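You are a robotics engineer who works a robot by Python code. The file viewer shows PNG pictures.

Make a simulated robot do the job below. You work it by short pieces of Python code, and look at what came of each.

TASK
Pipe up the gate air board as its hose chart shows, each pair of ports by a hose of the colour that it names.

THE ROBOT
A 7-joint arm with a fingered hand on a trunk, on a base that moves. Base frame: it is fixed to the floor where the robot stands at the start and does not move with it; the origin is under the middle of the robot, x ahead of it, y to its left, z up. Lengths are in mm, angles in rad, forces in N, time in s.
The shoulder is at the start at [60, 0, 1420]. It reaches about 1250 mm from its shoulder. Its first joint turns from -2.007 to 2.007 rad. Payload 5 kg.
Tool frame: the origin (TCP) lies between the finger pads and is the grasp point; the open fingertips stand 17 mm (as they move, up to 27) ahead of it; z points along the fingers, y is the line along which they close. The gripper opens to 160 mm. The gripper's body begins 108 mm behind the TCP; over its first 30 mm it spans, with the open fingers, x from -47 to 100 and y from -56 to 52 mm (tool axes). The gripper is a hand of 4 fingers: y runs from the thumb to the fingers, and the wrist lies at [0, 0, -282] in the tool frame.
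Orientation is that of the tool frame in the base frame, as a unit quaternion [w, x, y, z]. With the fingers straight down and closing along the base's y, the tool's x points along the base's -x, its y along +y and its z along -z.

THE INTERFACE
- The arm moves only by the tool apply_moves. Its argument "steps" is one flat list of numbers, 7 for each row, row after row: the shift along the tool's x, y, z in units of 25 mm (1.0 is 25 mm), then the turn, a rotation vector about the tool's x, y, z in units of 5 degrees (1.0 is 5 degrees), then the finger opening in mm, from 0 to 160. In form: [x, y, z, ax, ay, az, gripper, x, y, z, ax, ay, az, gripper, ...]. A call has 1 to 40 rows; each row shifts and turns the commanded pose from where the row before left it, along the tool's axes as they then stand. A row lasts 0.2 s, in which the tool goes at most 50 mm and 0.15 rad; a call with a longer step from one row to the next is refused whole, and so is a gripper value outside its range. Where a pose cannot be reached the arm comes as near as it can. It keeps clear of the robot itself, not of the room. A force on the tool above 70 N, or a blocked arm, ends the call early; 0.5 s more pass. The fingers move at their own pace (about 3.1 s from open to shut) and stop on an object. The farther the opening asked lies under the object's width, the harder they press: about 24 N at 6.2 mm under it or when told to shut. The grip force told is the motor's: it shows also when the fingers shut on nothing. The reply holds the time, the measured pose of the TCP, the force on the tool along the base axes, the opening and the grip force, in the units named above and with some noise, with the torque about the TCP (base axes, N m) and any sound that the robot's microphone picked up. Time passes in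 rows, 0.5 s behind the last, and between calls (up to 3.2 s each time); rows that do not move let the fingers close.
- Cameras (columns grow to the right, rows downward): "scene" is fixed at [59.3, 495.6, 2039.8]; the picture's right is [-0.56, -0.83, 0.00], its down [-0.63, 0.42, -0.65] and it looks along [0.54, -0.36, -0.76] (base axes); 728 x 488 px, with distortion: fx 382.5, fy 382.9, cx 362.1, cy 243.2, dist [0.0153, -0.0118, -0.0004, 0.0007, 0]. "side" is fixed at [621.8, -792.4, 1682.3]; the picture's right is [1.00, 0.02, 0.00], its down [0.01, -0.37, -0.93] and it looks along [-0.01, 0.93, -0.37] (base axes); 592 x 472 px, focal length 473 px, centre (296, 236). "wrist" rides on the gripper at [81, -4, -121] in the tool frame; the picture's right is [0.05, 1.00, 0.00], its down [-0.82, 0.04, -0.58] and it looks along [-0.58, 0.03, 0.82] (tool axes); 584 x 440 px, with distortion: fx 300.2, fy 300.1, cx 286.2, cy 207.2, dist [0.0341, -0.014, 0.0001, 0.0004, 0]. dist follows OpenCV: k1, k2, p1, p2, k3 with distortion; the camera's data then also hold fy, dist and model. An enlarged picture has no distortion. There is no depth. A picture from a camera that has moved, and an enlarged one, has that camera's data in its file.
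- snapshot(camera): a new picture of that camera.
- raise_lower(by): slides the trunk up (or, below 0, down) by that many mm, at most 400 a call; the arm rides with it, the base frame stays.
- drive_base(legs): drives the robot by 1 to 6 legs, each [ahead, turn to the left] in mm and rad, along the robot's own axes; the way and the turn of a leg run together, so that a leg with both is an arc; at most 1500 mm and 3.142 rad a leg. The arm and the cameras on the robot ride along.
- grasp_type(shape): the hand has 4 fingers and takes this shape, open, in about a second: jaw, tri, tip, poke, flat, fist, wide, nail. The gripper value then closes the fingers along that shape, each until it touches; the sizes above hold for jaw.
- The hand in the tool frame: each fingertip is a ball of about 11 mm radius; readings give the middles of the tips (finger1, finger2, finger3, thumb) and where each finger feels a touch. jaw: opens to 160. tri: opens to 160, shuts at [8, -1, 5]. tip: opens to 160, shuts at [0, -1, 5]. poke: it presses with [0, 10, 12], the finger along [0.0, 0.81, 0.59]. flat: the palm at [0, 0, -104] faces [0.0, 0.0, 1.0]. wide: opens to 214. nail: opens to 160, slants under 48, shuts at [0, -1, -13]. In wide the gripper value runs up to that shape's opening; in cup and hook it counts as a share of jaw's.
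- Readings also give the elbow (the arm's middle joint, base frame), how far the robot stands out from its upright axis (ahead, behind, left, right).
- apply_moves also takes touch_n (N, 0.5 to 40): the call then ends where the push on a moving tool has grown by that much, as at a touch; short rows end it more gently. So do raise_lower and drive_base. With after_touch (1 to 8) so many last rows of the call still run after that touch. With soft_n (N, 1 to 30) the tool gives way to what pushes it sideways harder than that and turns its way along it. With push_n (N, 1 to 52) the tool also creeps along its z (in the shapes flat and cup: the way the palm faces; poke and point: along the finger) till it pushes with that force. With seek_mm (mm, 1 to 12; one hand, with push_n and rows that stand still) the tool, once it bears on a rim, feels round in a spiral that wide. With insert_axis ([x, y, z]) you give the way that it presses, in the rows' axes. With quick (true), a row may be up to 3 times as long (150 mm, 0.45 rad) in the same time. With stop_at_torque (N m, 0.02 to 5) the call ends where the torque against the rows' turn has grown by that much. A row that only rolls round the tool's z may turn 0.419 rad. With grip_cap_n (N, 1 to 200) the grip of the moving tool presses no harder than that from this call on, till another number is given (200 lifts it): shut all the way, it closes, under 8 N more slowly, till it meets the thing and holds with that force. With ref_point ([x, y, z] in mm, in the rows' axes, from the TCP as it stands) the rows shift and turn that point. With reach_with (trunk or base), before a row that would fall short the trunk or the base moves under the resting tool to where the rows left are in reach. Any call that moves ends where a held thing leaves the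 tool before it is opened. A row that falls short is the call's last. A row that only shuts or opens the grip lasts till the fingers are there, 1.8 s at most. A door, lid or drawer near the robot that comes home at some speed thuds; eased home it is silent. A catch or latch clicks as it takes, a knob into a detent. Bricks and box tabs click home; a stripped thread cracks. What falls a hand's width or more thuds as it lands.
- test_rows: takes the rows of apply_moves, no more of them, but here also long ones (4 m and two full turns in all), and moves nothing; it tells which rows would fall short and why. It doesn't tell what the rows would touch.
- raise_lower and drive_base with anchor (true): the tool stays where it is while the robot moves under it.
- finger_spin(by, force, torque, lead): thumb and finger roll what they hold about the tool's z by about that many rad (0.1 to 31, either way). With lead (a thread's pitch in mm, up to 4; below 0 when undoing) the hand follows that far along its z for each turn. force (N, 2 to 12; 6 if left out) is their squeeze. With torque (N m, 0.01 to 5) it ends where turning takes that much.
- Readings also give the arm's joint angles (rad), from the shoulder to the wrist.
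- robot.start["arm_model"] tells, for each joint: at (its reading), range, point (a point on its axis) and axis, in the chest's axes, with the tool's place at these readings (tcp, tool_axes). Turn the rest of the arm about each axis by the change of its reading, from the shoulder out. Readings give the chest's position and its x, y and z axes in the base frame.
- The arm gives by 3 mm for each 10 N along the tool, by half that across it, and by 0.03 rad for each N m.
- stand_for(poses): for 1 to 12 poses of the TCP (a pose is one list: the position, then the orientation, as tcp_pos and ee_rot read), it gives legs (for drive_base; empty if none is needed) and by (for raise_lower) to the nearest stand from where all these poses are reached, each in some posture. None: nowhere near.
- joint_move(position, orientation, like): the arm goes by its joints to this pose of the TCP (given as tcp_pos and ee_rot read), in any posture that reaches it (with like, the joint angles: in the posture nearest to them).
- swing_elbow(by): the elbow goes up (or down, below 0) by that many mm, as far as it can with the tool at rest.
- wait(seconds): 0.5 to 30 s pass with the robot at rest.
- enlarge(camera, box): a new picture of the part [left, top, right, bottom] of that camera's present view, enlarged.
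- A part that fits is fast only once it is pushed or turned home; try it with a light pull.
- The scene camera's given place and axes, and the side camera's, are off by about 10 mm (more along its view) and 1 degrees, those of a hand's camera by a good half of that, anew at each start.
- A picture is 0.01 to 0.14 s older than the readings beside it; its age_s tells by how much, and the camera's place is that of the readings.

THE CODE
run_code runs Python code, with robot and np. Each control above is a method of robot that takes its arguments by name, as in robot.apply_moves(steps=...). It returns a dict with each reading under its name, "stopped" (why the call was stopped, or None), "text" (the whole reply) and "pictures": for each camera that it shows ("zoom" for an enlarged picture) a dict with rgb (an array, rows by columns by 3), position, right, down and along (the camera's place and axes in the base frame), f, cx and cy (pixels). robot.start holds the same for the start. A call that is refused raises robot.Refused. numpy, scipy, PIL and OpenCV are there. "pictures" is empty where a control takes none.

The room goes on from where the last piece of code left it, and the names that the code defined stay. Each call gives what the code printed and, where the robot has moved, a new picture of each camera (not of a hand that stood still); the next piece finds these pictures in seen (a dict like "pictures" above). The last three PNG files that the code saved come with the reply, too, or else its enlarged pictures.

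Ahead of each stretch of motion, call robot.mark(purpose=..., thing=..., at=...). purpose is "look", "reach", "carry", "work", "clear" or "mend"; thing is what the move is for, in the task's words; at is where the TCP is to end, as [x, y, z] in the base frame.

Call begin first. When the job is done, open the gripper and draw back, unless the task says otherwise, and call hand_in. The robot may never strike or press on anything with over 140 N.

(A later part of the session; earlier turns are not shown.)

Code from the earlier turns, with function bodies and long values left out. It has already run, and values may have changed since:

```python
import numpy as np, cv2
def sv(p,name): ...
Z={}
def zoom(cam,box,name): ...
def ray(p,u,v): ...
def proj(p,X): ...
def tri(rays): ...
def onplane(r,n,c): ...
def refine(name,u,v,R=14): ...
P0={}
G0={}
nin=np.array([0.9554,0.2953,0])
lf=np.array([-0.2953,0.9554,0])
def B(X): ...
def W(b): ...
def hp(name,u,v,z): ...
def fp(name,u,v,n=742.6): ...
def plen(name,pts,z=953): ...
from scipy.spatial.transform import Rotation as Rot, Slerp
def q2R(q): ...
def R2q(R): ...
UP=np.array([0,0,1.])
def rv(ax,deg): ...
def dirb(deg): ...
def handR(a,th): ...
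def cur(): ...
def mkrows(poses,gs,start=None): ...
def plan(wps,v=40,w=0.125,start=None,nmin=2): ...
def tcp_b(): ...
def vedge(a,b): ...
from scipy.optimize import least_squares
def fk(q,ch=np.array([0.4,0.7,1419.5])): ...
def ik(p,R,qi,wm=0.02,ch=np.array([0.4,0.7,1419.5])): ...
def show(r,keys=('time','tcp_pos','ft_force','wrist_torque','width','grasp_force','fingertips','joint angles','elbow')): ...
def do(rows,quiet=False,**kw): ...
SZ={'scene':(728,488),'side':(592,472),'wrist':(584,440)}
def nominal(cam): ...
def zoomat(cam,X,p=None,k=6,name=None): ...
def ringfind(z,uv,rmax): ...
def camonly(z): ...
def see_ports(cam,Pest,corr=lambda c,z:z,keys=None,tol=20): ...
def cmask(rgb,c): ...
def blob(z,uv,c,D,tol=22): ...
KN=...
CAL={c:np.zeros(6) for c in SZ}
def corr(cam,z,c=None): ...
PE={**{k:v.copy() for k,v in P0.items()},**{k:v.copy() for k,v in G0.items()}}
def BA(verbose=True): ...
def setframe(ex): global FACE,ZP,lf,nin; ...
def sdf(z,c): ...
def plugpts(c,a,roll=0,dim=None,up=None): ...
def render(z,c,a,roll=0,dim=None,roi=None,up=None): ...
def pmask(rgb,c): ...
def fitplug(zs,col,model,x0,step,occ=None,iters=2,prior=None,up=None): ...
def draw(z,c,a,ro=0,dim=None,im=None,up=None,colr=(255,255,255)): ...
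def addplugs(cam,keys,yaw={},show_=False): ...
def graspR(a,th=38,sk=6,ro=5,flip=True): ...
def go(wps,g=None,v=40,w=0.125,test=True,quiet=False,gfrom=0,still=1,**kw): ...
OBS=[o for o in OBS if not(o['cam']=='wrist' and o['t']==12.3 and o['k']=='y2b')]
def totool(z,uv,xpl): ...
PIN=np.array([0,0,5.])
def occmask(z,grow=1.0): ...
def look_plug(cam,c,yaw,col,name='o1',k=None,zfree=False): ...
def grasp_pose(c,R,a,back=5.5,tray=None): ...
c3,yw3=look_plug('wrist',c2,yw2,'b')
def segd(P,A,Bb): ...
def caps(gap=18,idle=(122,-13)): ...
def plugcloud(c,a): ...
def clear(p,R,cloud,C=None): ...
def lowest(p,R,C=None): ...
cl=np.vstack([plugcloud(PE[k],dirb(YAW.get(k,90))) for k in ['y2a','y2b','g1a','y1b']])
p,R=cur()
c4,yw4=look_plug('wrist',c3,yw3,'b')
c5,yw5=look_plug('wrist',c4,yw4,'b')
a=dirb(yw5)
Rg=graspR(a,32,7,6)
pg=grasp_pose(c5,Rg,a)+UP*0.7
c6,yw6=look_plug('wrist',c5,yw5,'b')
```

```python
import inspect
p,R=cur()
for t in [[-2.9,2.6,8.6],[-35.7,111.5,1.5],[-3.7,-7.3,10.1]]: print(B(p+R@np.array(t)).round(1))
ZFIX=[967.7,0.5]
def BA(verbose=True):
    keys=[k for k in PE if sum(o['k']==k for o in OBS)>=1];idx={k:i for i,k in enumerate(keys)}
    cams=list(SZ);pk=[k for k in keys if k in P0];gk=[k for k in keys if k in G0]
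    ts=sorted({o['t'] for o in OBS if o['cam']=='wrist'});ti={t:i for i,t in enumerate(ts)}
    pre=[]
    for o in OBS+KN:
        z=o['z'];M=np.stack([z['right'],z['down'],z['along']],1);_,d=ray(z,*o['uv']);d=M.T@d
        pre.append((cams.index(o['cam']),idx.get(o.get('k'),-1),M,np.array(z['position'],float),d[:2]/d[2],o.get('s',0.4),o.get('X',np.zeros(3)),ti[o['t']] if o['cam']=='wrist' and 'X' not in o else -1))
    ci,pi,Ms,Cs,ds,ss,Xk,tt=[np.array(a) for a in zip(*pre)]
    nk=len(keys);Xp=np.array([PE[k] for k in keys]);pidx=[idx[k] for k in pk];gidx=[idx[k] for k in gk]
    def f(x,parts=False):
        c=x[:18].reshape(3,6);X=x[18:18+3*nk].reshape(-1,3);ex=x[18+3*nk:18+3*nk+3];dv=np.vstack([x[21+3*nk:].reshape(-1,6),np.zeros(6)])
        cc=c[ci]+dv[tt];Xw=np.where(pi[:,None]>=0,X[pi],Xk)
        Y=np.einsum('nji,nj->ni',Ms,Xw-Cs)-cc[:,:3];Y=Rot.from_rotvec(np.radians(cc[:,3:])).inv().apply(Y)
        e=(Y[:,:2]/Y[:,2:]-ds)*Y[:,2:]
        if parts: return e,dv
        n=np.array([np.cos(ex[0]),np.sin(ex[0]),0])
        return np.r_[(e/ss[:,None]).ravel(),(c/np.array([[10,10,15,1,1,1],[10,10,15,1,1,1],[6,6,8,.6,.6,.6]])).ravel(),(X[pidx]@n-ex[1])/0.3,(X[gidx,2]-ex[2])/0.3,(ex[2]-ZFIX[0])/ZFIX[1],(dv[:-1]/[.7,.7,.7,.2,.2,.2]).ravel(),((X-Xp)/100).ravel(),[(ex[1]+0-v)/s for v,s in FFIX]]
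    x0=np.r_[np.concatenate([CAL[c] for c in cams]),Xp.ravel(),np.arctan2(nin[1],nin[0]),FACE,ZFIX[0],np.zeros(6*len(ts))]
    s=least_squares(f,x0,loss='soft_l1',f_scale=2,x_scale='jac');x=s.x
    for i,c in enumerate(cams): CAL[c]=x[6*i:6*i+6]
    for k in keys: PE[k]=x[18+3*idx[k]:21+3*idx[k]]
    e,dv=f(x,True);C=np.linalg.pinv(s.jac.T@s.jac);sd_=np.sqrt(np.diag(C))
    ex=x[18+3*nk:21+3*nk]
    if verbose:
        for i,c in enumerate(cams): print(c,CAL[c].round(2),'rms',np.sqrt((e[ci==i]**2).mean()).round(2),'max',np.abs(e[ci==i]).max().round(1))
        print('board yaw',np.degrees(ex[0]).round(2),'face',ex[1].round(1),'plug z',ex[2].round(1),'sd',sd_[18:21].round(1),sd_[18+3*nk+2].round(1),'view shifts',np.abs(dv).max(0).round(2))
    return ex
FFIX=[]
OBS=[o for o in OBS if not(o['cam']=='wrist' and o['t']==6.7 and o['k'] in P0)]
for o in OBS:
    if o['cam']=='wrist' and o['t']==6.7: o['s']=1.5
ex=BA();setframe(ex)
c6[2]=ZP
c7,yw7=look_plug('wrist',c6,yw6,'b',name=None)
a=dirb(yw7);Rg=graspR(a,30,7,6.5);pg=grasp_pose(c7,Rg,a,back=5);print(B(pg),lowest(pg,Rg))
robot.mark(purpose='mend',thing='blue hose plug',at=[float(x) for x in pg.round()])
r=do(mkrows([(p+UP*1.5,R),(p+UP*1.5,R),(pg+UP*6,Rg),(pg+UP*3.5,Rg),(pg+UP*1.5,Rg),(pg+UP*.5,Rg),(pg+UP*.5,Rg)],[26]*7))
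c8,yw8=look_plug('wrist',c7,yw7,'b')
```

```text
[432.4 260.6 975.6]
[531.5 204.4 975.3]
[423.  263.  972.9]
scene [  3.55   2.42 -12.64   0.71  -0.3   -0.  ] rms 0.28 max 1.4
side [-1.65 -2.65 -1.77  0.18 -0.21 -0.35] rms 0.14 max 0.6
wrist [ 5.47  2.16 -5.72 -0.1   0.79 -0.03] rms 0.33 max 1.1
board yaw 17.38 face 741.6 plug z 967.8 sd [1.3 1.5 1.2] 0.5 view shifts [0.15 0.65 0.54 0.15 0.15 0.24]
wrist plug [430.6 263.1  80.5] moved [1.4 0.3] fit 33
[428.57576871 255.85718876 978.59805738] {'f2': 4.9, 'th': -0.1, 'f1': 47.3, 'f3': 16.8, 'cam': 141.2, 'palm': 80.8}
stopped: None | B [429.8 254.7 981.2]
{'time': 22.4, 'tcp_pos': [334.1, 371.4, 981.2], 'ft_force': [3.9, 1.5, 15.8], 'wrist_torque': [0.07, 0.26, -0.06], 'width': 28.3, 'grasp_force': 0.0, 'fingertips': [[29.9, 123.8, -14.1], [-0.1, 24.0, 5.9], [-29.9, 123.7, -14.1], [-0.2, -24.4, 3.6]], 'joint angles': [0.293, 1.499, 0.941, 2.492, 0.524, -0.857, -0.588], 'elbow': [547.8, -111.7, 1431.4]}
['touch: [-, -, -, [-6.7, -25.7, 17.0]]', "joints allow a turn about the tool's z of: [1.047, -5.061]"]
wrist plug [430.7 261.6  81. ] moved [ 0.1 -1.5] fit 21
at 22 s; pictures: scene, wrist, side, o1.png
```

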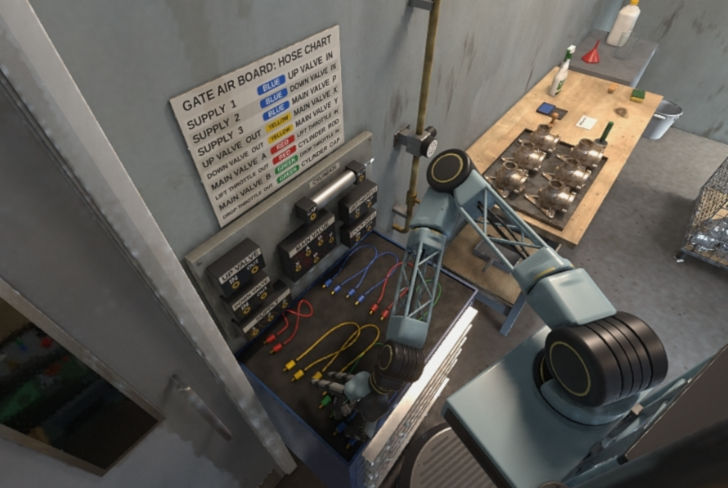

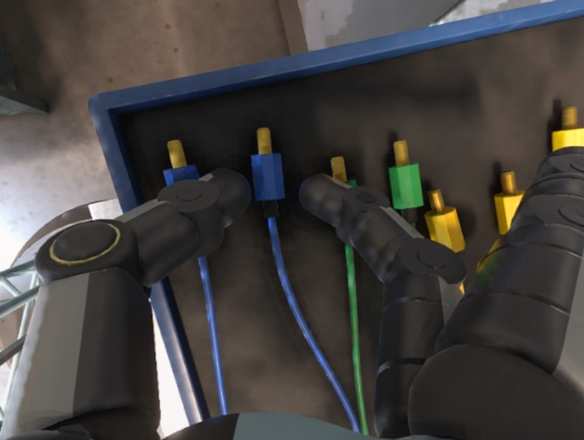

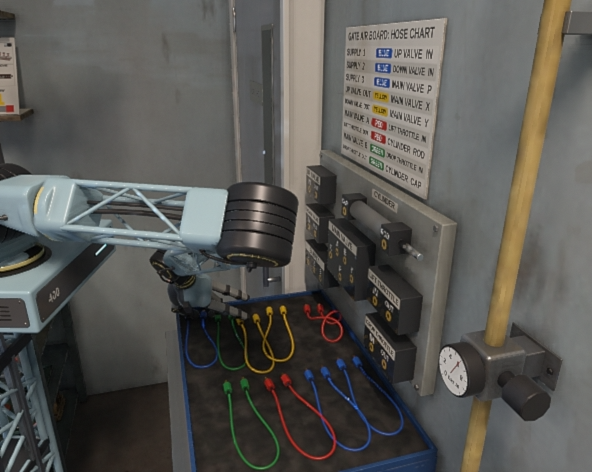

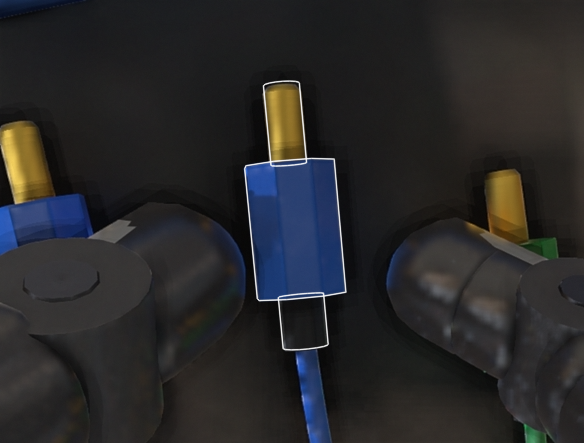

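```python
ZFIX=[968.3,0.5];ex=BA();setframe(ex)
def fp(name,cam,u,v,n=None): return B(onplane(ray(corr(cam,Z[name]),u,v),nin,FACE if n is None else n)).round()[1:]
print('up',fp('c1','scene',133,127),fp('c1','scene',179,232),fp('c1','scene',392,58))
print('down',fp('c1','scene',205,274),fp('c1','scene',244,360),fp('c1','scene',405,106),fp('c1','scene',434,197))
print('supply',fp('c1','scene',267,400),fp('c1','scene',298,470),fp('c1','scene',519,172),fp('c1','scene',537,252))
print('main',fp('c2','scene',170,358),fp('c2','scene',381,184),fp('c2','scene',392,326),fp('c1','scene',551,150))
print('lift',fp('c2','scene',450,152),fp('c2','scene',451,235),fp('c2','scene',580,43),fp('c2','scene',578,123))
print('drop',fp('c2','scene',455,268),fp('c2','scene',455,340),fp('c2','scene',575,160),fp('c2','scene',573,232))
print('cap',fp('c2','scene',251,163),fp('c2','scene',261,229),fp('c2','scene',299,129))
print('rod',fp('s4','side',427,232),fp('s4','side',458,254),fp('s4','side',452,347))
print('frame',[B(x).round() for x in [onplane(ray(corr('side',Z['sd0']),284,200),lf,350)]])
print({k:B(PE[k]).round(1).tolist() for k in P0})
```

```text
scene [  3.68   2.31 -12.4    0.72  -0.29   0.02] rms 0.27 max 1.4
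side [-1.98 -2.65 -1.36  0.19 -0.2  -0.34] rms 0.14 max 0.6
wrist [ 5.48  2.15 -5.97 -0.12  0.79 -0.02] rms 0.32 max 1.1
board yaw 17.36 face 741.3 plug z 968.4 sd [1.3 1.5 1.2] 0.5 view shifts [0.15 0.61 0.58 0.13 0.15 0.24]
up [ 282. 1382.] [ 284. 1309.] [ 165. 1309.]
down [ 281. 1273.] [ 283. 1201.] [ 166. 1274.] [ 166. 1199.]
supply [ 281. 1161.] [ 283. 1091.] [ 115. 1164.] [ 117. 1090.]
main [  92. 1292.] [ -84. 1292.] [ -84. 1161.] [  93. 1159.]
lift [-148. 1271.] [-146. 1197.] [-284. 1271.] [-284. 1198.]
drop [-149. 1162.] [-146. 1090.] [-282. 1164.] [-283. 1089.]
cap [  13. 1383.] [  13. 1332.] [ -24. 1381.]
rod [-188. 1379.] [-223. 1380.] [-224. 1330.]
frame [array([ 695.,  350., 1268.])]
{'UI': [741.3, 251.0, 1325.3], 'UO': [741.3, 194.9, 1325.1], 'DI': [741.3, 251.4, 1215.1], 'DO': [741.3, 195.4, 1215.2], 'S1': [741.3, 255.3, 1105.5], 'S2': [741.3, 198.7, 1105.0], 'S3': [741.3, 143.8, 1104.9], 'X': [741.3, 71.7, 1204.8], 'A': [741.3, 28.7, 1230.7], 'B': [741.3, -21.3, 1230.6], 'Y': [741.3, -64.1, 1204.6], 'P': [741.2, 3.9, 1176.6], 'CAP': [741.3, -6.6, 1345.6], 'ROD': [741.3, -206.0, 1345.3], 'LI': [741.3, -185.9, 1214.3], 'LO': [741.3, -245.7, 1214.2], 'TI': [741.2, -185.8, 1104.2], 'TO': [741.3, -245.7, 1103.9]}
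at 22 s; pictures: none, as the robot has not moved
```

```python
BOX={'up':(165,283,1308,1383),'down':(165,283,1199,1274),'sup':(115,283,1089,1164),'main':(-85,93,1159,1293),'lift':(-284,-146,1197,1272),'drop':(-284,-146,1088,1163),'cap':(-25,14,1327,1383),'rod':(-225,-187,1327,1383)}
def boxes():
    o={k:(np.array([FACE,v[0],v[2]]),np.array([900,v[1],v[3]])) for k,v in BOX.items()}
    o['tube']=(np.array([FACE+8,-270,1335]),np.array([900,0,1378]));o['plate']=(np.array([FACE+56,-900,0]),np.array([1200,900,3000]))
    o['frame']=(np.array([695,347,0]),np.array([1200,900,3000]));o['tray']=(np.array([350,-345,0]),np.array([900,315,960.5]))
    o['pipe']=(np.array([680,-600,900]),np.array([900,-440,3000]))
    return o
def spheres(C,n=7):
    return [(k,A+(Bb-A)*u,rr) for k,v in C.items() for A,Bb,rr in v for u in np.linspace(0,1,n)]
def caps(gap=15,idle=(113,-5.5)):
    f=np.array([0,11+gap/2,6.]);t=np.array([0,-13-gap/2,4.])
    C={'f2':[(f,np.array([0,37+gap/6,-12.6]),11),(np.array([0,37+gap/6,-12.6]),np.array([0,54,-51.5]),12),(np.array([0,54,-51.5]),np.array([0,36,-105.]),13)],
       'th':[(t,np.array([0,-31-gap/6,-19.]),13),(np.array([0,-31-gap/6,-19.]),np.array([0,-57,-52.]),14),(np.array([0,-57,-52.]),np.array([0,-30,-108.]),15)]}
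    for nm,x in [('f1',30),('f3',-30)]: C[nm]=[(np.array([x,idle[0],idle[1]],float),np.array([x,36,-105.]),11.5),(np.array([x,123,-14.],float),np.array([x,36,-105.]),11.5)]
    C['cam']=[(np.array([86,-4,-125.]),np.array([45,0,-140.]),16)]
    C['palm']=[(np.array([-18,-10,-135.]),np.array([18,-10,-135.]),36),(np.array([-18,20,-135.]),np.array([18,20,-135.]),34),(np.array([0,0,-150.]),np.array([0,0,-290.]),42),(np.array([-55,0,-135.]),np.array([-45,0,-165.]),12)]
    return C
def envclear(p,R,plugged=(),C=None,skip=('f2','th')):
    sp=spheres(C or caps());nm=[s[0] for s in sp];X=p+np.array([s[1] for s in sp])@R.T;X=np.stack([X@nin,X@lf,X[:,2]],1);rr=np.array([s[2] for s in sp])
    best=(1e9,'','');tipm=np.array([s[0] in skip and s[1][2]>-20 for s in sp])
    for k,(lo,hi) in boxes().items():
        d=np.linalg.norm(np.maximum(0,np.maximum(lo-X,X-hi)),axis=1)-np.maximum(0,np.minimum(X-lo,hi-X).min(1))-rr
        if k not in('frame','tray'): d=np.where(tipm,1e9,d)
        i=d.argmin()
        if d[i]<best[0]: best=(round(d[i],1),nm[i],k)
    for k in plugged:
        b=B(PE[k])
        for A,Bb,r0 in [(b,b-[24,0,0],8.5),(b,b-[50,0,2],4),(b-[50,0,2],b-[80,0,25],2.5)]:
            d=segd(X,A,Bb)-rr-r0;i=d.argmin()
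            if d[i]<best[0]: best=(round(d[i],1),nm[i],k)
    return best
def inspose(k,th,sk,ro,flip,phi,back=5.5):
    R0=graspR(nin,th,sk,ro,flip);c=PE[k]-12*nin;p0=grasp_pose(c,R0,nin,back)+UP*1.5
    Q=rv(nin,phi);return c+Q@(p0-c),Q@R0
order=['S1','S2','DI','UI','S3','P','Y','DO','X','UO','TI','B','TO','LI','A','LO','ROD','CAP']
for i,k in enumerate(order):
    s=k
    for flip,th,sk in [(True,33,0),(True,33,6),(False,22,0),(False,22,6),(False,30,6)]:
        res=[(envclear(*inspose(k,th,sk,2,flip,phi),order[:i]),phi) for phi in range(-60,61,5)]
        b=max(res,key=lambda x:min(x[0][0],10)-abs(x[1])*0.03);s+=' | %d %s'%(b[1],' '.join(map(str,b[0])))
    print(s)
```

```text
S1 | 55 12.5 f1 sup | 50 15.2 f1 sup | 40 -5.5 f3 down | 40 3.7 f3 down | 40 6.2 f1 frame
S2 | 25 14.2 f1 sup | 25 14.7 cam down | -10 0.6 f3 sup | -5 5.2 f3 sup | 0 9.4 f2 S1
DI | -15 1.9 f1 down | -15 6.4 f1 down | 35 -4.6 f3 up | 35 4.2 f3 up | 40 8.9 f1 frame
UI | 20 11.0 f1 up | 0 10.6 f1 up | 45 10.6 f1 frame | 40 10.6 th up | 45 14.2 th up
S3 | 15 8.2 cam main | 5 11.0 f1 main | 20 -3.4 f3 down | 25 0.0 f3 down | 20 3.4 f3 sup
P | 30 10.7 f1 main | 30 11.3 cam tube | -15 -0.4 f3 main | -10 5.1 f3 main | -10 11.8 f3 main
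Y | -35 11.8 cam cap | -35 11.4 cam cap | 45 -3.1 f3 cap | 60 1.9 f3 cap | 60 4.9 f3 cap
DO | 55 -2.4 f1 main | 55 5.5 f1 sup | 20 -6.4 f3 UI | 10 -6.4 f3 UI | 10 -1.3 f3 UI
X | -55 6.8 cam down | -55 6.6 cam down | 35 4.6 f3 up | 40 7.8 th P | 35 10.4 f3 up
UO | 0 11.1 th UI | 0 10.2 th UI | 30 13.7 f3 up | 30 15.3 f3 up | 25 11.5 f3 up
TI | 55 12.8 f1 drop | 55 15.6 th drop | -25 8.7 f3 main | -25 10.6 th drop | -5 10.4 f3 main
B | -20 10.9 f1 main | -20 15.6 th main | 25 0.8 f3 cap | 30 6.1 f3 cap | 25 7.4 f3 main
TO | 25 11.0 cam lift | 25 10.9 cam lift | 20 -4.3 f3 lift | -15 1.3 f2 TI | -10 4.8 f2 TI
LI | -25 8.2 cam tube | -25 7.8 cam tube | 30 8.3 f3 main | 35 10.6 th lift | 30 11.5 f3 main
A | -25 5.1 f1 cap | -25 8.9 th X | 5 4.2 th B | 0 4.7 f3 down | 0 6.0 th B
LO | 20 16.9 cam tube | 20 15.5 th lift | 25 4.3 f3 rod | 30 8.6 f3 rod | 25 11.6 f3 lift
ROD | 0 24.7 th rod | 0 22.1 th rod | 15 15.1 f3 tube | 10 11.0 f3 tube | 10 15.3 f3 tube
CAP | -10 11.3 f1 tube | -5 10.6 f1 tube | 0 20.8 th cap | 0 18.2 th cap | 0 21.3 th cap
at 22 s; pictures: none, as the robot has not moved
```

```python
for i,k in enumerate(order):
    s=k
    for flip,th,sk in [(True,18,3),(True,22,3),(True,26,3),(True,30,3)]:
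        res=[(envclear(*inspose(k,th,sk,2,flip,phi),order[:i]),phi) for phi in range(-70,76,3)]
        b=max(res,key=lambda x:min(x[0][0],10)-abs(x[1])*0.03);s+=' | %d %s'%(b[1],' '.join(map(str,b[0])))
    print(s)
pw=corr('wrist',nominal('wrist'))
cc,yy=look_plug('wrist',PE['y2b'],95,'y',name='o1');PE2={'y2b':(cc,yy)}
cc,yy=look_plug('wrist',PE['y2a'],90,'y',name='o2');PE2['y2a']=(cc,yy)
zoom('wrist',[330,90,584,300],'o3')
```

```text
S1 | 62 4.4 f1 sup | 62 6.1 cam sup | 59 10.2 f1 sup | 53 11.5 f1 sup
S2 | 32 7.4 f1 main | 26 10.2 f1 sup | 26 13.2 cam down | 26 14.2 cam down
DI | -16 -1.4 f1 up | -16 2.1 f1 up | -16 2.4 f1 down | -19 2.7 f1 down
UI | 35 8.8 f1 up | 32 10.5 f1 up | 23 10.8 f1 up | 14 10.1 f1 up
S3 | 11 -0.0 f1 main | 14 3.4 cam main | 11 5.8 f1 main | 11 8.7 f1 main
P | 53 7.4 f1 main | 53 9.8 f1 main | 53 11.7 f1 main | 50 12.5 f1 main
Y | -37 5.5 cam cap | -37 7.0 cam cap | -37 8.9 cam cap | -37 11.1 th P
DO | 56 -4.8 f1 main | 56 -2.7 f1 sup | 56 -1.3 f1 sup | 56 0.1 f1 sup
X | 53 -4.6 cam main | 53 -3.7 f1 main | 53 -3.0 f3 P | -55 1.0 palm UI
UO | -1 10.6 th up | -1 10.9 th UI | -1 10.6 th UI | -1 10.3 th UI
TI | 62 5.6 f1 drop | 65 12.0 f1 drop | 56 10.0 f1 drop | 53 10.7 cam lift
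B | -22 7.8 f1 tube | -22 10.1 f1 main | -22 11.4 f1 main | -19 11.0 cam cap
TO | 29 10.5 palm lift | 29 12.6 th drop | 29 14.4 th drop | 29 16.3 th drop
LI | 41 -4.6 f1 drop | -46 -3.3 f1 rod | -46 -0.3 f1 rod | 38 1.9 cam tube
A | -25 -2.6 f1 cap | -25 0.1 f1 cap | -25 3.4 f1 cap | -28 5.4 f1 cap
LO | 23 10.6 th lift | 23 12.6 th lift | 23 14.4 th lift | 20 11.6 cam tube
ROD | -1 15.7 cam plate | -1 19.5 th rod | -1 21.1 th rod | -1 22.6 th rod
CAP | -13 11.2 f1 tube | -13 13.2 f1 tube | -10 10.1 f1 tube | -10 12.2 f1 tube
wrist plug [526.2 205.4  94.4] moved [-4.8 -1. ] fit 86
wrist plug [570.  205.2  79.5] moved [-3.5 -0.4] fit 254
at 22 s; pictures: o1.png, o2.png, o3.png
```

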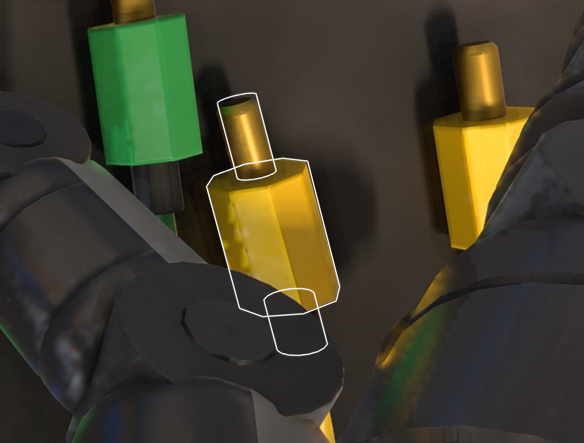

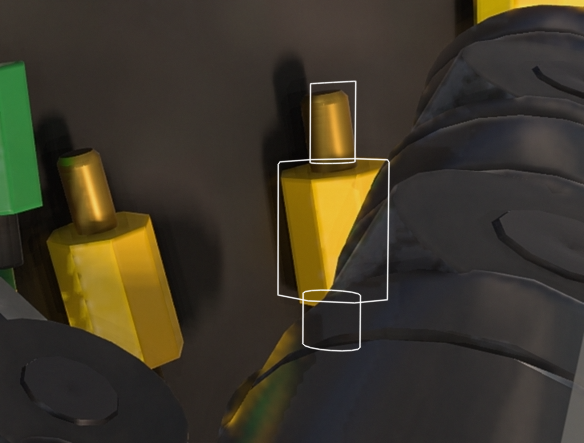

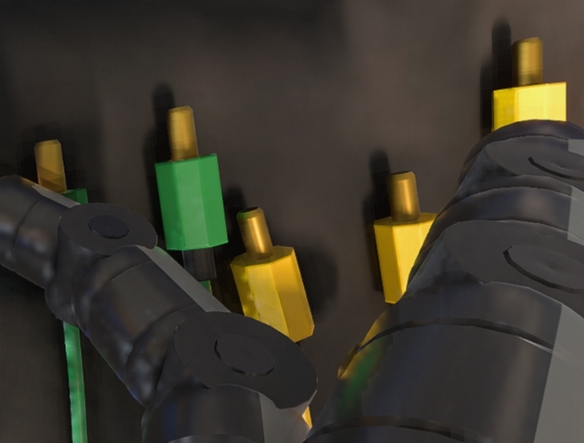

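```python
TRAY=960.4
def tipslow(R,gap=18):
    pts=[[6.7,-14.5-gap/2,17],[-6.7,-14.5-gap/2,17],[6,14+gap/2,17],[-6,14+gap/2,17]]
    return min(min((R@np.array(q,float))[2] for q in pts),(R@[0,11+gap/2,6.])[2]-11,(R@[0,-13-gap/2,4.])[2]-13)
def grasp_pose(c,R,a,back=5.5,tray=None):
    tray=c[2]-8 if tray is None else tray
    p=c-back*a-R@PIN;p[2]=tray-tipslow(R);return p
c8[2]=ZP;c8,yw8=look_plug('wrist',c8,yw8,'b',name=None)
cl=np.vstack([plugcloud(PE2['y2b'][0],dirb(94)),plugcloud(PE['y2a']-2*nin,dirb(90))])
a=dirb(yw8)
for th,sk,ro in [(24,3,2.5),(24,3,1.5),(24,0,1.5),(22,3,1.5),(26,0,2),(24,0,0)]:
    Rg=graspR(a,th,sk,ro);pg=grasp_pose(c8,Rg,a);print(th,sk,ro,clear(pg,Rg,cl,caps(idle=(123,-14)))['f3'],lowest(pg,Rg,caps(idle=(123,-14))),pg[2].round(1))
Rg=graspR(a,24,2,1.5);pg=grasp_pose(c8,Rg,a,back=5)
p,R=cur();Rm=Slerp([0,1],Rot.from_matrix([R,Rg]))(.5).as_matrix()
r=do(mkrows([((p+pg)/2+UP*2,Rm),(pg+UP*1.0,Rg),(pg+UP*0.3,Rg),(pg+UP*.3,Rg)],[26]*4))
c9,yw9=look_plug('wrist',c8,yw8,'b');print(B(pg))
```

```text
wrist plug [430.5 261.7  80.8] moved [-0.1  0. ] fit 22
24 3 2.5 3.2 {'f2': 3.6, 'th': 1.7, 'f1': 38.1, 'f3': 13.6, 'cam': 149.3, 'palm': 98.6} 979.7
24 3 1.5 1.5 {'f2': 2.9, 'th': 1.7, 'f1': 35.6, 'f3': 11.1, 'cam': 149.0, 'palm': 98.5} 979.3
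24 0 1.5 3.8 {'f2': 2.9, 'th': 1.7, 'f1': 35.6, 'f3': 11.2, 'cam': 149.0, 'palm': 98.6} 979.3
22 3 1.5 2.5 {'f2': 2.8, 'th': 1.6, 'f1': 34.8, 'f3': 12.3, 'cam': 149.5, 'palm': 100.9} 979.3
26 0 2 3.7 {'f2': 3.3, 'th': 1.7, 'f1': 37.5, 'f3': 11.3, 'cam': 148.5, 'palm': 96.1} 979.4
24 0 0 1.3 {'f2': 1.8, 'th': 1.6, 'f1': 31.7, 'f3': 7.3, 'cam': 148.5, 'palm': 98.3} 978.6
stopped: None | B [429.3 255.  981.6]
{'time': 23.6, 'tcp_pos': [333.6, 371.5, 981.6], 'ft_force': [5.0, 3.4, 17.4], 'wrist_torque': [0.05, 0.39, -0.06], 'width': 28.1, 'grasp_force': 0.1, 'fingertips': [[30.5, 124.1, -14.8], [0.4, 23.0, 5.7], [-30.2, 123.9, -15.3], [0.1, -28.1, 3.9]], 'joint angles': [0.188, 1.353, 0.925, 2.419, 0.806, -0.681, -0.71], 'elbow': [550.9, -61.2, 1506.0]}
['touch: [-, -, -, [-8.0, -30.7, 18.8]]', "joints allow a turn about the tool's z of: [1.92, -5.236]"]
wrist plug [431.6 262.3  80.9] moved [1.  0.5] fit 12
[429.21687217 254.80625756 979.25519542]
at 24 s; pictures: scene, wrist, side, o1.png
```

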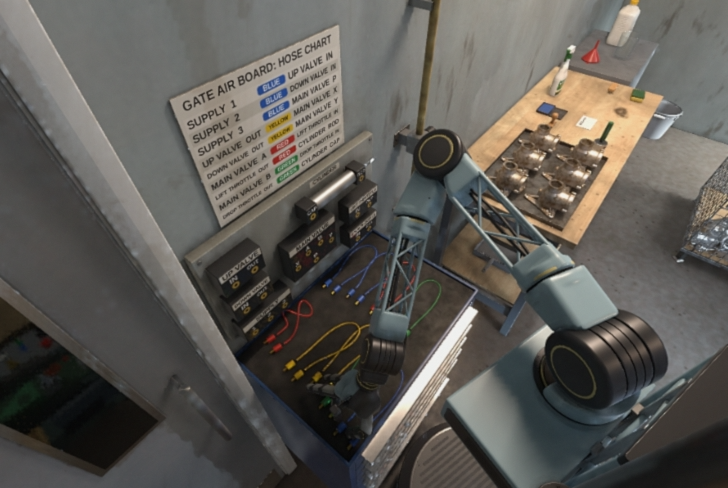

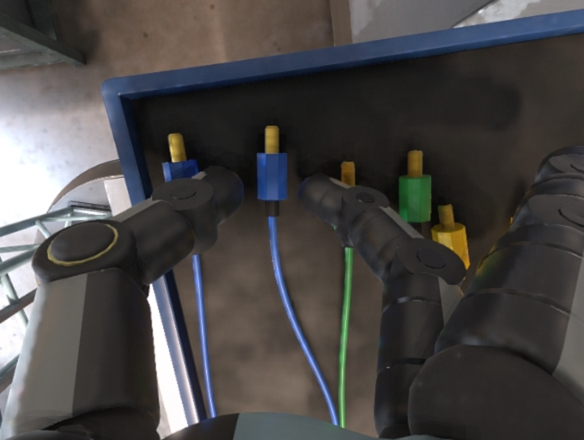

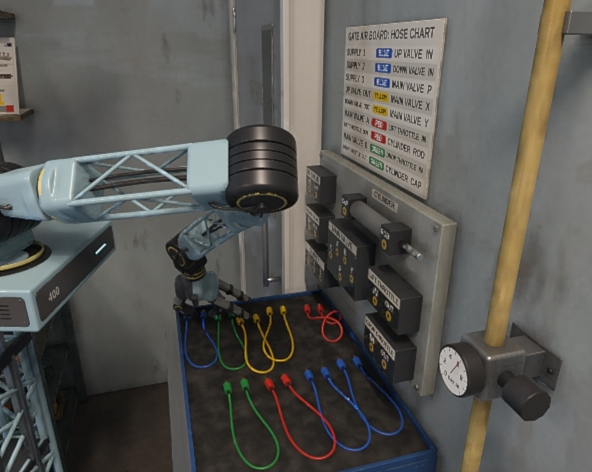

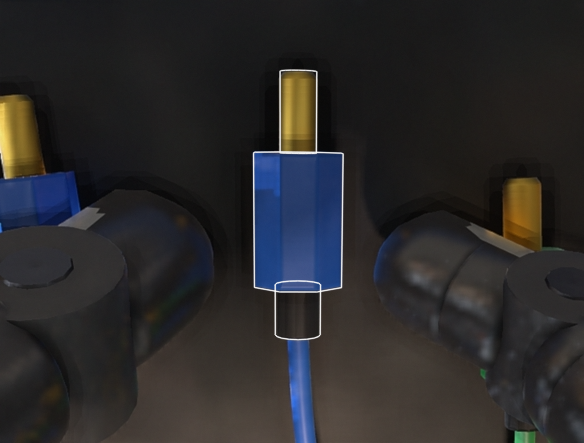

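```python
robot.mark(purpose='reach',thing='blue hose plug',at=[float(x) for x in pg.round()])
p,R=cur();print(p,pg)
r=do([0,0,-1.8/25,0,0,0,26]+[0,0,0,0,0,0,0]*2,grip_cap_n=15)
c10,yw10=look_plug('wrist',c9,yw9,'b')
p,R=cur()
for t in r['touch'] if 'touch' in r else []: print(t)
```

```text
[333.6 371.5 981.6] [333.60712111 371.29454749 979.25519542]
stopped: None | B [426.2 254.4 980.7]
{'time': 25.6, 'tcp_pos': [330.8, 370.0, 980.7], 'ft_force': [-2.6, -0.1, 12.2], 'wrist_torque': [-0.03, -0.03, 0.01], 'width': 9.4, 'grasp_force': 5.3, 'fingertips': [[30.6, 116.5, -8.0], [-0.4, 11.6, 4.9], [-29.8, 117.9, -9.3], [-0.6, -19.0, 5.3]], 'joint angles': [0.182, 1.351, 0.925, 2.426, 0.803, -0.695, -0.705], 'elbow': [552.0, -53.5, 1505.0]}
['mean force: [-3.61, 0.08, 10.05]', 'touch: [-, [-2.8, 6.2, 9.5], [-34.5, 111.1, -3.6], [-5.3, -16.2, 14.6]]', "joints allow a turn about the tool's z of: [1.92, -5.236]"]
wrist plug [426.3 261.8  83.5] moved [-5.2 -0.5] fit 20
None
[-2.8, 6.2, 9.5]
[-34.5, 111.1, -3.6]
[-5.3, -16.2, 14.6]
at 26 s; pictures: scene, wrist, side, o1.png
```

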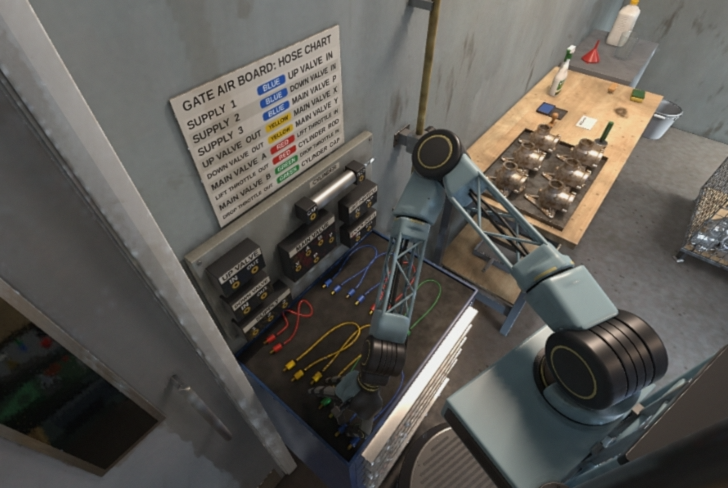

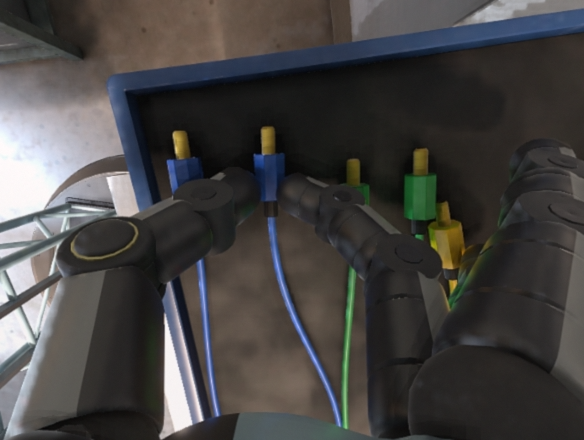

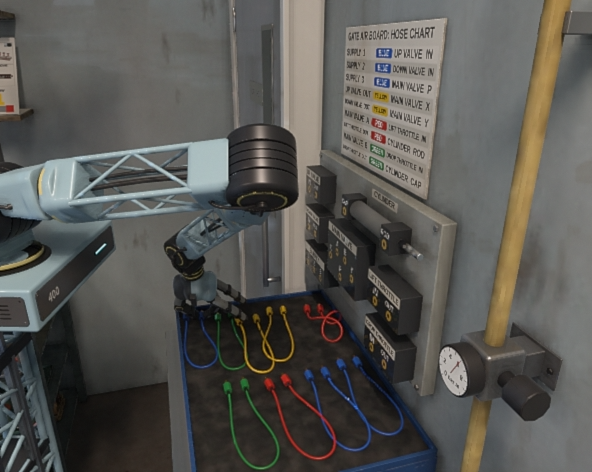

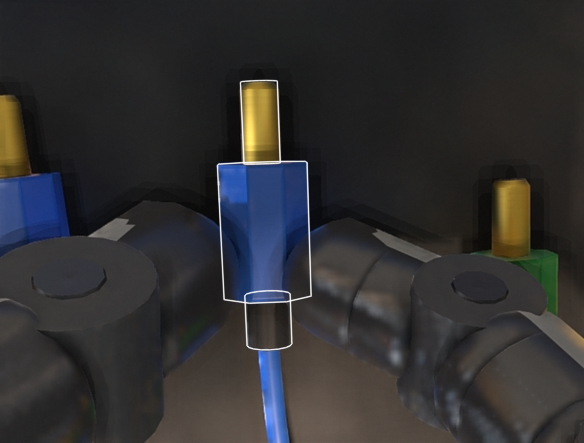

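```python
robot.mark(purpose='carry',thing='blue hose plug to SUPPLY 1',at=[float(x) for x in PE['S1'].round()])
p,R=cur()
r=do(mkrows([(p+UP*h,R) for h in (4,10,18,26,34,40,40)],[0]*7))
p,R=cur()
zoomat('wrist',p+R@PIN,corr('wrist',nominal('wrist')),k=3,name='g3')
zoomat('scene',p,corr('scene',nominal('scene')),k=7,name='g2')
zoomat('side',p,corr('side',nominal('side')),k=7,name='g1')
```

```text
stopped: stopped in row 5: the held thing left the tool; the commanded pose is now the measured one | B [428.5 254.3 994.6]
{'time': 26.9, 'tcp_pos': [333.1, 370.6, 994.6], 'ft_force': [-0.4, -0.1, 0.0], 'wrist_torque': [0.0, 0.04, 0.01], 'width': 0.0, 'grasp_force': 2.3, 'fingertips': [[29.8, 123.9, -14.2], [0.1, 7.4, 6.9], [-30.5, 124.0, -13.9], [-0.1, -12.9, 3.9]], 'joint angles': [0.183, 1.312, 0.948, 2.443, 0.838, -0.688, -0.703], 'elbow': [546.2, -55.7, 1524.6]}
["joints allow a turn about the tool's z of: [2.094, -5.236]", 'stopped in row 5: the held thing left the tool; the commanded pose is now the measured one']
at 27 s; pictures: scene, wrist, side, g3.png, g2.png, g1.png
```

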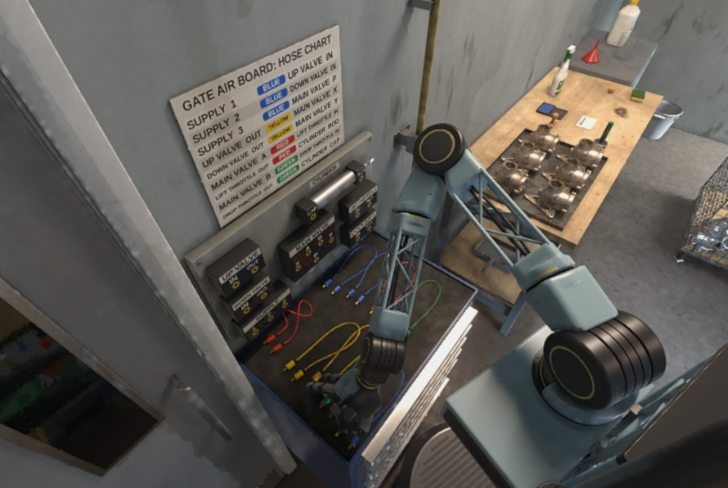

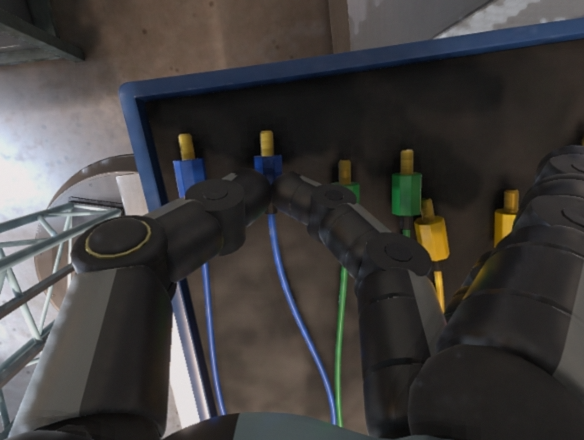

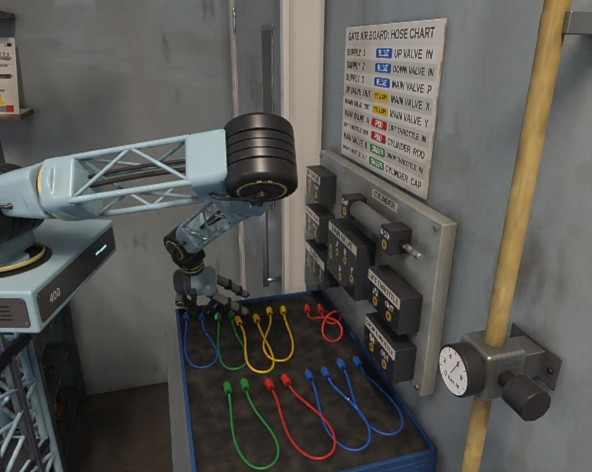

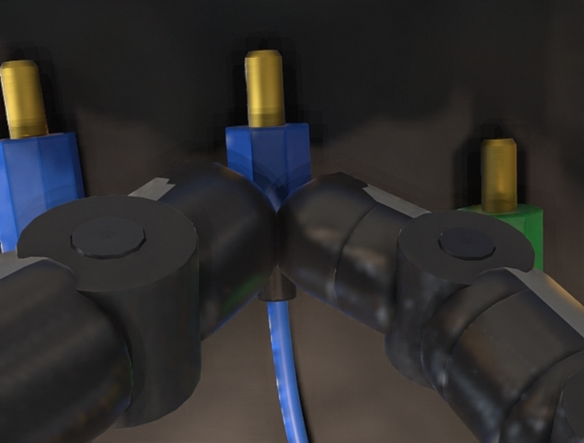

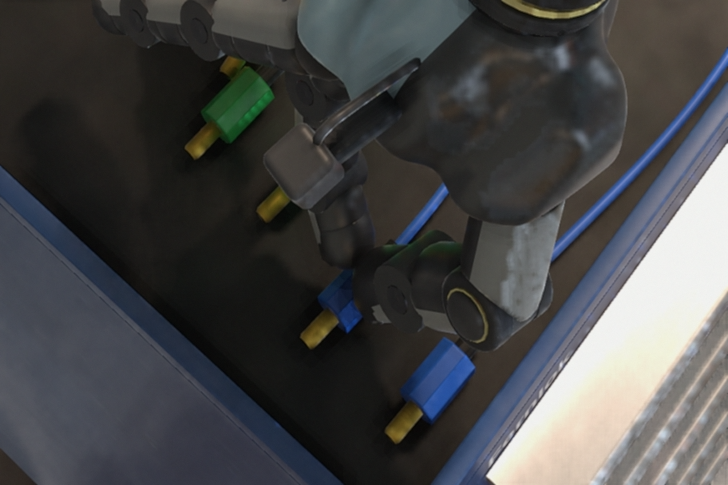

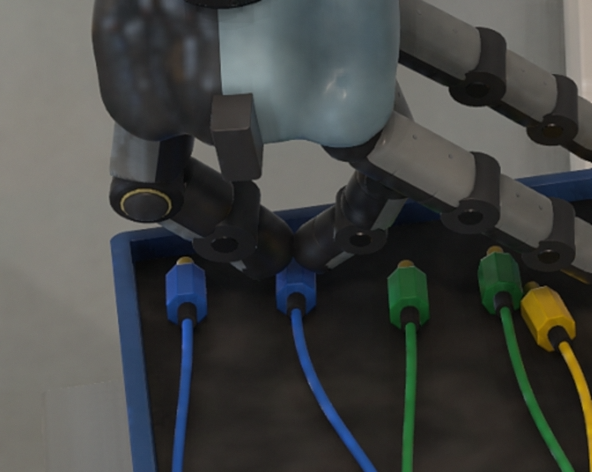

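```python
def tipslow(R,gap=20):
    pts=[[7.5,-15-gap/2,18.6],[-7.5,-15-gap/2,18.6],[5.5,13+gap/2,16.5],[-5.5,13+gap/2,16.5]]
    return min(min((R@np.array(q,float))[2] for q in pts),(R@[0,11+gap/2,6.])[2]-10)
robot.mark(purpose='mend',thing='blue hose plug',at=[float(x) for x in c10.round()])
c10[2]=ZP;c11,yw11=look_plug('wrist',c10,yw10,'b',name=None)
a=dirb(yw11);Rg=graspR(a,14,0,-4.5);pg=grasp_pose(c11,Rg,a,back=4);print(B(pg),lowest(pg,Rg,caps(idle=(123,-14))))
p,R=cur();S_=Slerp([0,1],Rot.from_matrix([R,Rg]))
r=do(mkrows([(p,S_(.3).as_matrix()),(pg+UP*14,S_(.7).as_matrix()),(pg+UP*12,Rg),(pg+UP*6,Rg),(pg+UP*2,Rg),(pg+UP*2,Rg)],[24]*6))
c12,yw12=look_plug('wrist',c11,yw11,'b')
```

```text
wrist plug [425.7 260.1  83.9] moved [-0.6 -1.7] fit 16
[425.56721438 254.8602219  979.48353871] {'f2': 0.8, 'th': 3.8, 'f1': 18.7, 'f3': 4.2, 'cam': 145.1, 'palm': 109.8}
stopped: None | B [422.8 255.7 982.2]
{'time': 28.3, 'tcp_pos': [327.2, 370.2, 982.2], 'ft_force': [0.2, -0.5, 0.4], 'wrist_torque': [0.0, 0.0, 0.0], 'width': 23.8, 'grasp_force': 0.0, 'fingertips': [[29.7, 124.8, -15.0], [-0.2, 22.3, 5.8], [-30.8, 122.5, -12.4], [0.4, -25.1, 4.1]], 'joint angles': [-0.016, 1.154, 0.834, 2.327, 1.285, -0.508, -0.988], 'elbow': [527.5, 38.3, 1595.2]}
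["joints allow a turn about the tool's z of: [4.189, -5.061]"]
wrist plug [426.4 260.8  84.5] moved [0.7 0.7] fit 71
at 28 s; pictures: scene, wrist, side, o1.png
```

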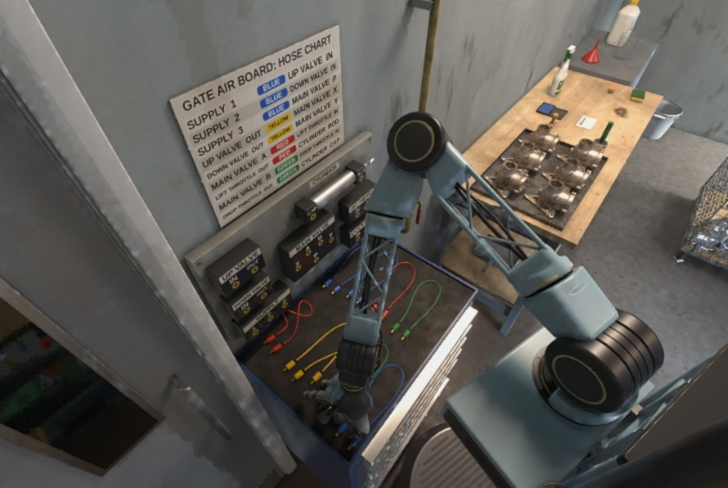

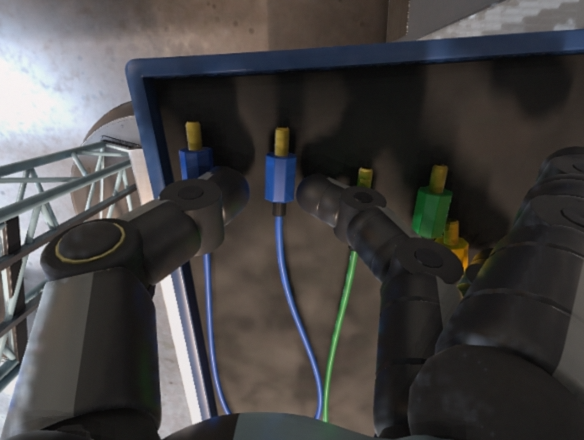

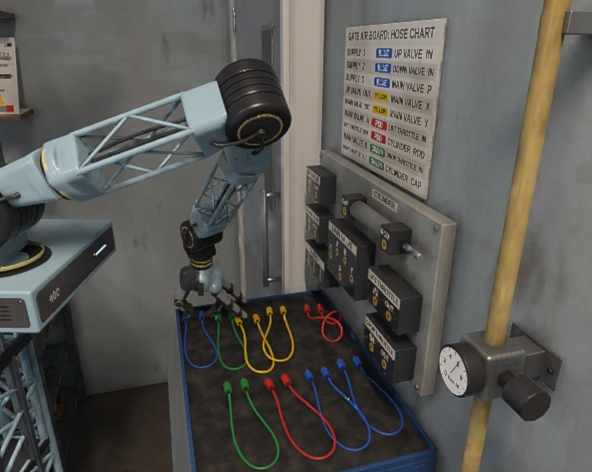

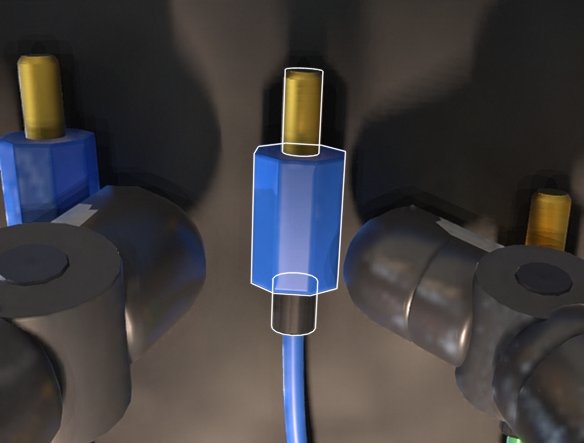

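```python
a=dirb(yw12);Rg=graspR(a,14,0,-4.5);pg=grasp_pose(c12,Rg,a,back=4);print(B(pg))
r=do(mkrows([(pg+UP*1,Rg)]*5,[24]*5),push_n=3)
r=do([0,0,0,0,0,0,0]*2,push_n=3,grip_cap_n=12)
c13,yw13=look_plug('wrist',c12,yw12,'b')
```

```text
[426.29974116 255.59794027 979.48353871]
stopped: None | B [427.7 257.7 980.7]
{'time': 29.5, 'tcp_pos': [331.3, 373.6, 980.7], 'ft_force': [-0.5, -0.1, 4.5], 'wrist_torque': [0.0, -0.09, 0.0], 'width': 23.4, 'grasp_force': 0.1, 'fingertips': [[29.7, 124.8, -15.0], [0.1, 21.7, 6.4], [-30.8, 122.5, -12.4], [0.4, -25.1, 4.1]], 'joint angles': [-0.026, 1.154, 0.827, 2.318, 1.286, -0.51, -0.997], 'elbow': [527.6, 45.4, 1594.5]}
['mean force: [0.22, -0.01, 2.55]', 'touch: [-, [-5.9, 19.8, 18.5], -, -]', "joints allow a turn about the tool's z of: [4.363, -5.061]"]
stopped: None | B [428.  256.2 980.2]
{'time': 31.0, 'tcp_pos': [332.0, 372.2, 980.2], 'ft_force': [0.7, 0.7, 1.6], 'wrist_torque': [-0.01, -0.01, 0.05], 'width': 9.0, 'grasp_force': 5.0, 'fingertips': [[30.3, 115.0, -6.9], [-0.4, 14.8, 5.4], [-29.5, 115.5, -7.0], [-0.7, -17.6, 3.9]], 'joint angles': [-0.024, 1.152, 0.827, 2.318, 1.29, -0.508, -1.0], 'elbow': [527.1, 41.5, 1594.3]}
['mean force: [0.21, 0.63, 2.25]', 'touch: [-, [-1.3, 7.0, 9.2], [-34.1, 103.7, -5.3], [-0.6, -8.7, 10.0]]', "joints allow a turn about the tool's z of: [4.363, -5.061]"]
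wrist plug [426.5 260.9  84.3] moved [0.1 0.1] fit 95
at 31 s; pictures: scene, wrist, side, o1.png
```

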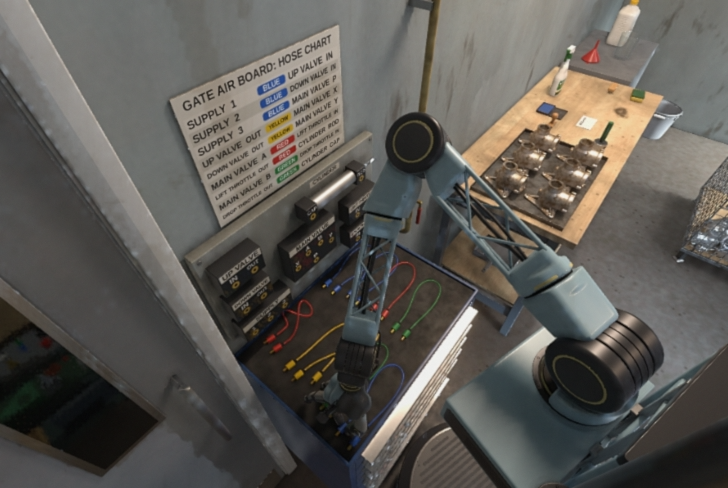

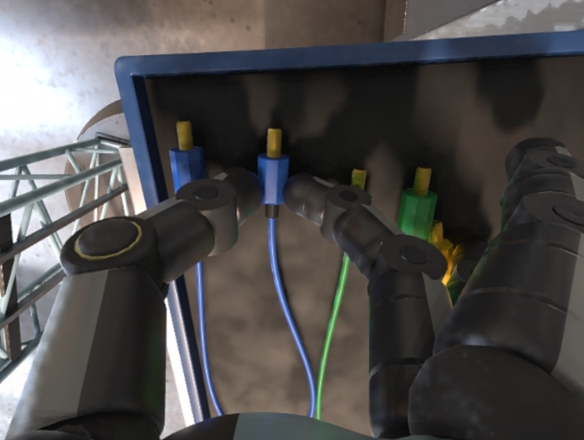

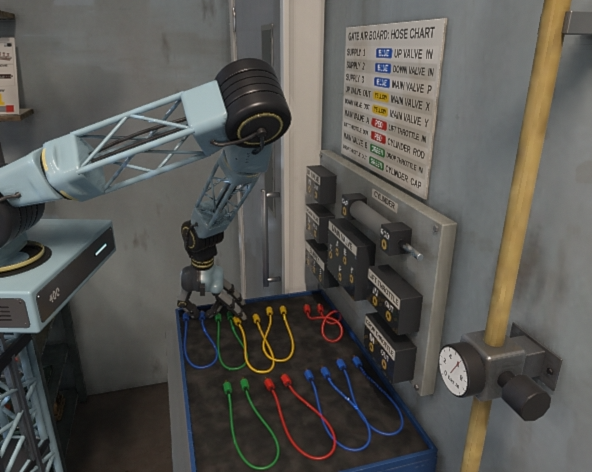

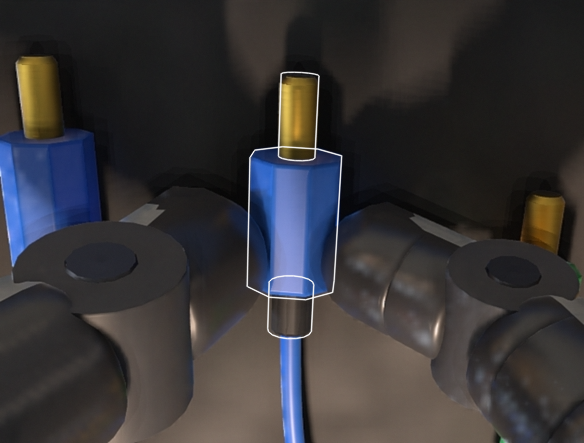

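```python
robot.mark(purpose='carry',thing='blue hose plug to SUPPLY 1',at=[float(x) for x in PE['S1'].round()])
p,R=cur()
r=do(mkrows([(p+UP*h,R) for h in (3,8,15,23,31,38,38)],[0]*7))
p,R=cur()
zoomat('wrist',p+R@PIN,corr('wrist',nominal('wrist')),k=3,name='g3')
zoomat('scene',p,corr('scene',nominal('scene')),k=7,name='g2')
zoomat('side',p,corr('side',nominal('side')),k=7,name='g1')
```

```text
stopped: None | B [ 426.9  256.1 1019. ]
{'time': 32.7, 'tcp_pos': [331.0, 371.8, 1019.0], 'ft_force': [-0.2, 0.1, 0.1], 'wrist_torque': [0.01, -0.04, -0.03], 'width': 6.5, 'grasp_force': 5.5, 'fingertips': [[30.6, 98.5, 2.8], [0.0, 13.7, 6.0], [-30.3, 99.0, 3.8], [-0.2, -16.1, 3.7]], 'joint angles': [-0.016, 1.059, 0.86, 2.349, 1.415, -0.478, -1.066], 'elbow': [511.1, 42.2, 1639.0]}
['touch: [-, [-0.7, 6.1, 9.0], -, [-0.9, -7.7, 9.3]]', "joints allow a turn about the tool's z of: [4.189, -5.061]"]
at 33 s; pictures: scene, wrist, side, g3.png, g2.png, g1.png
```

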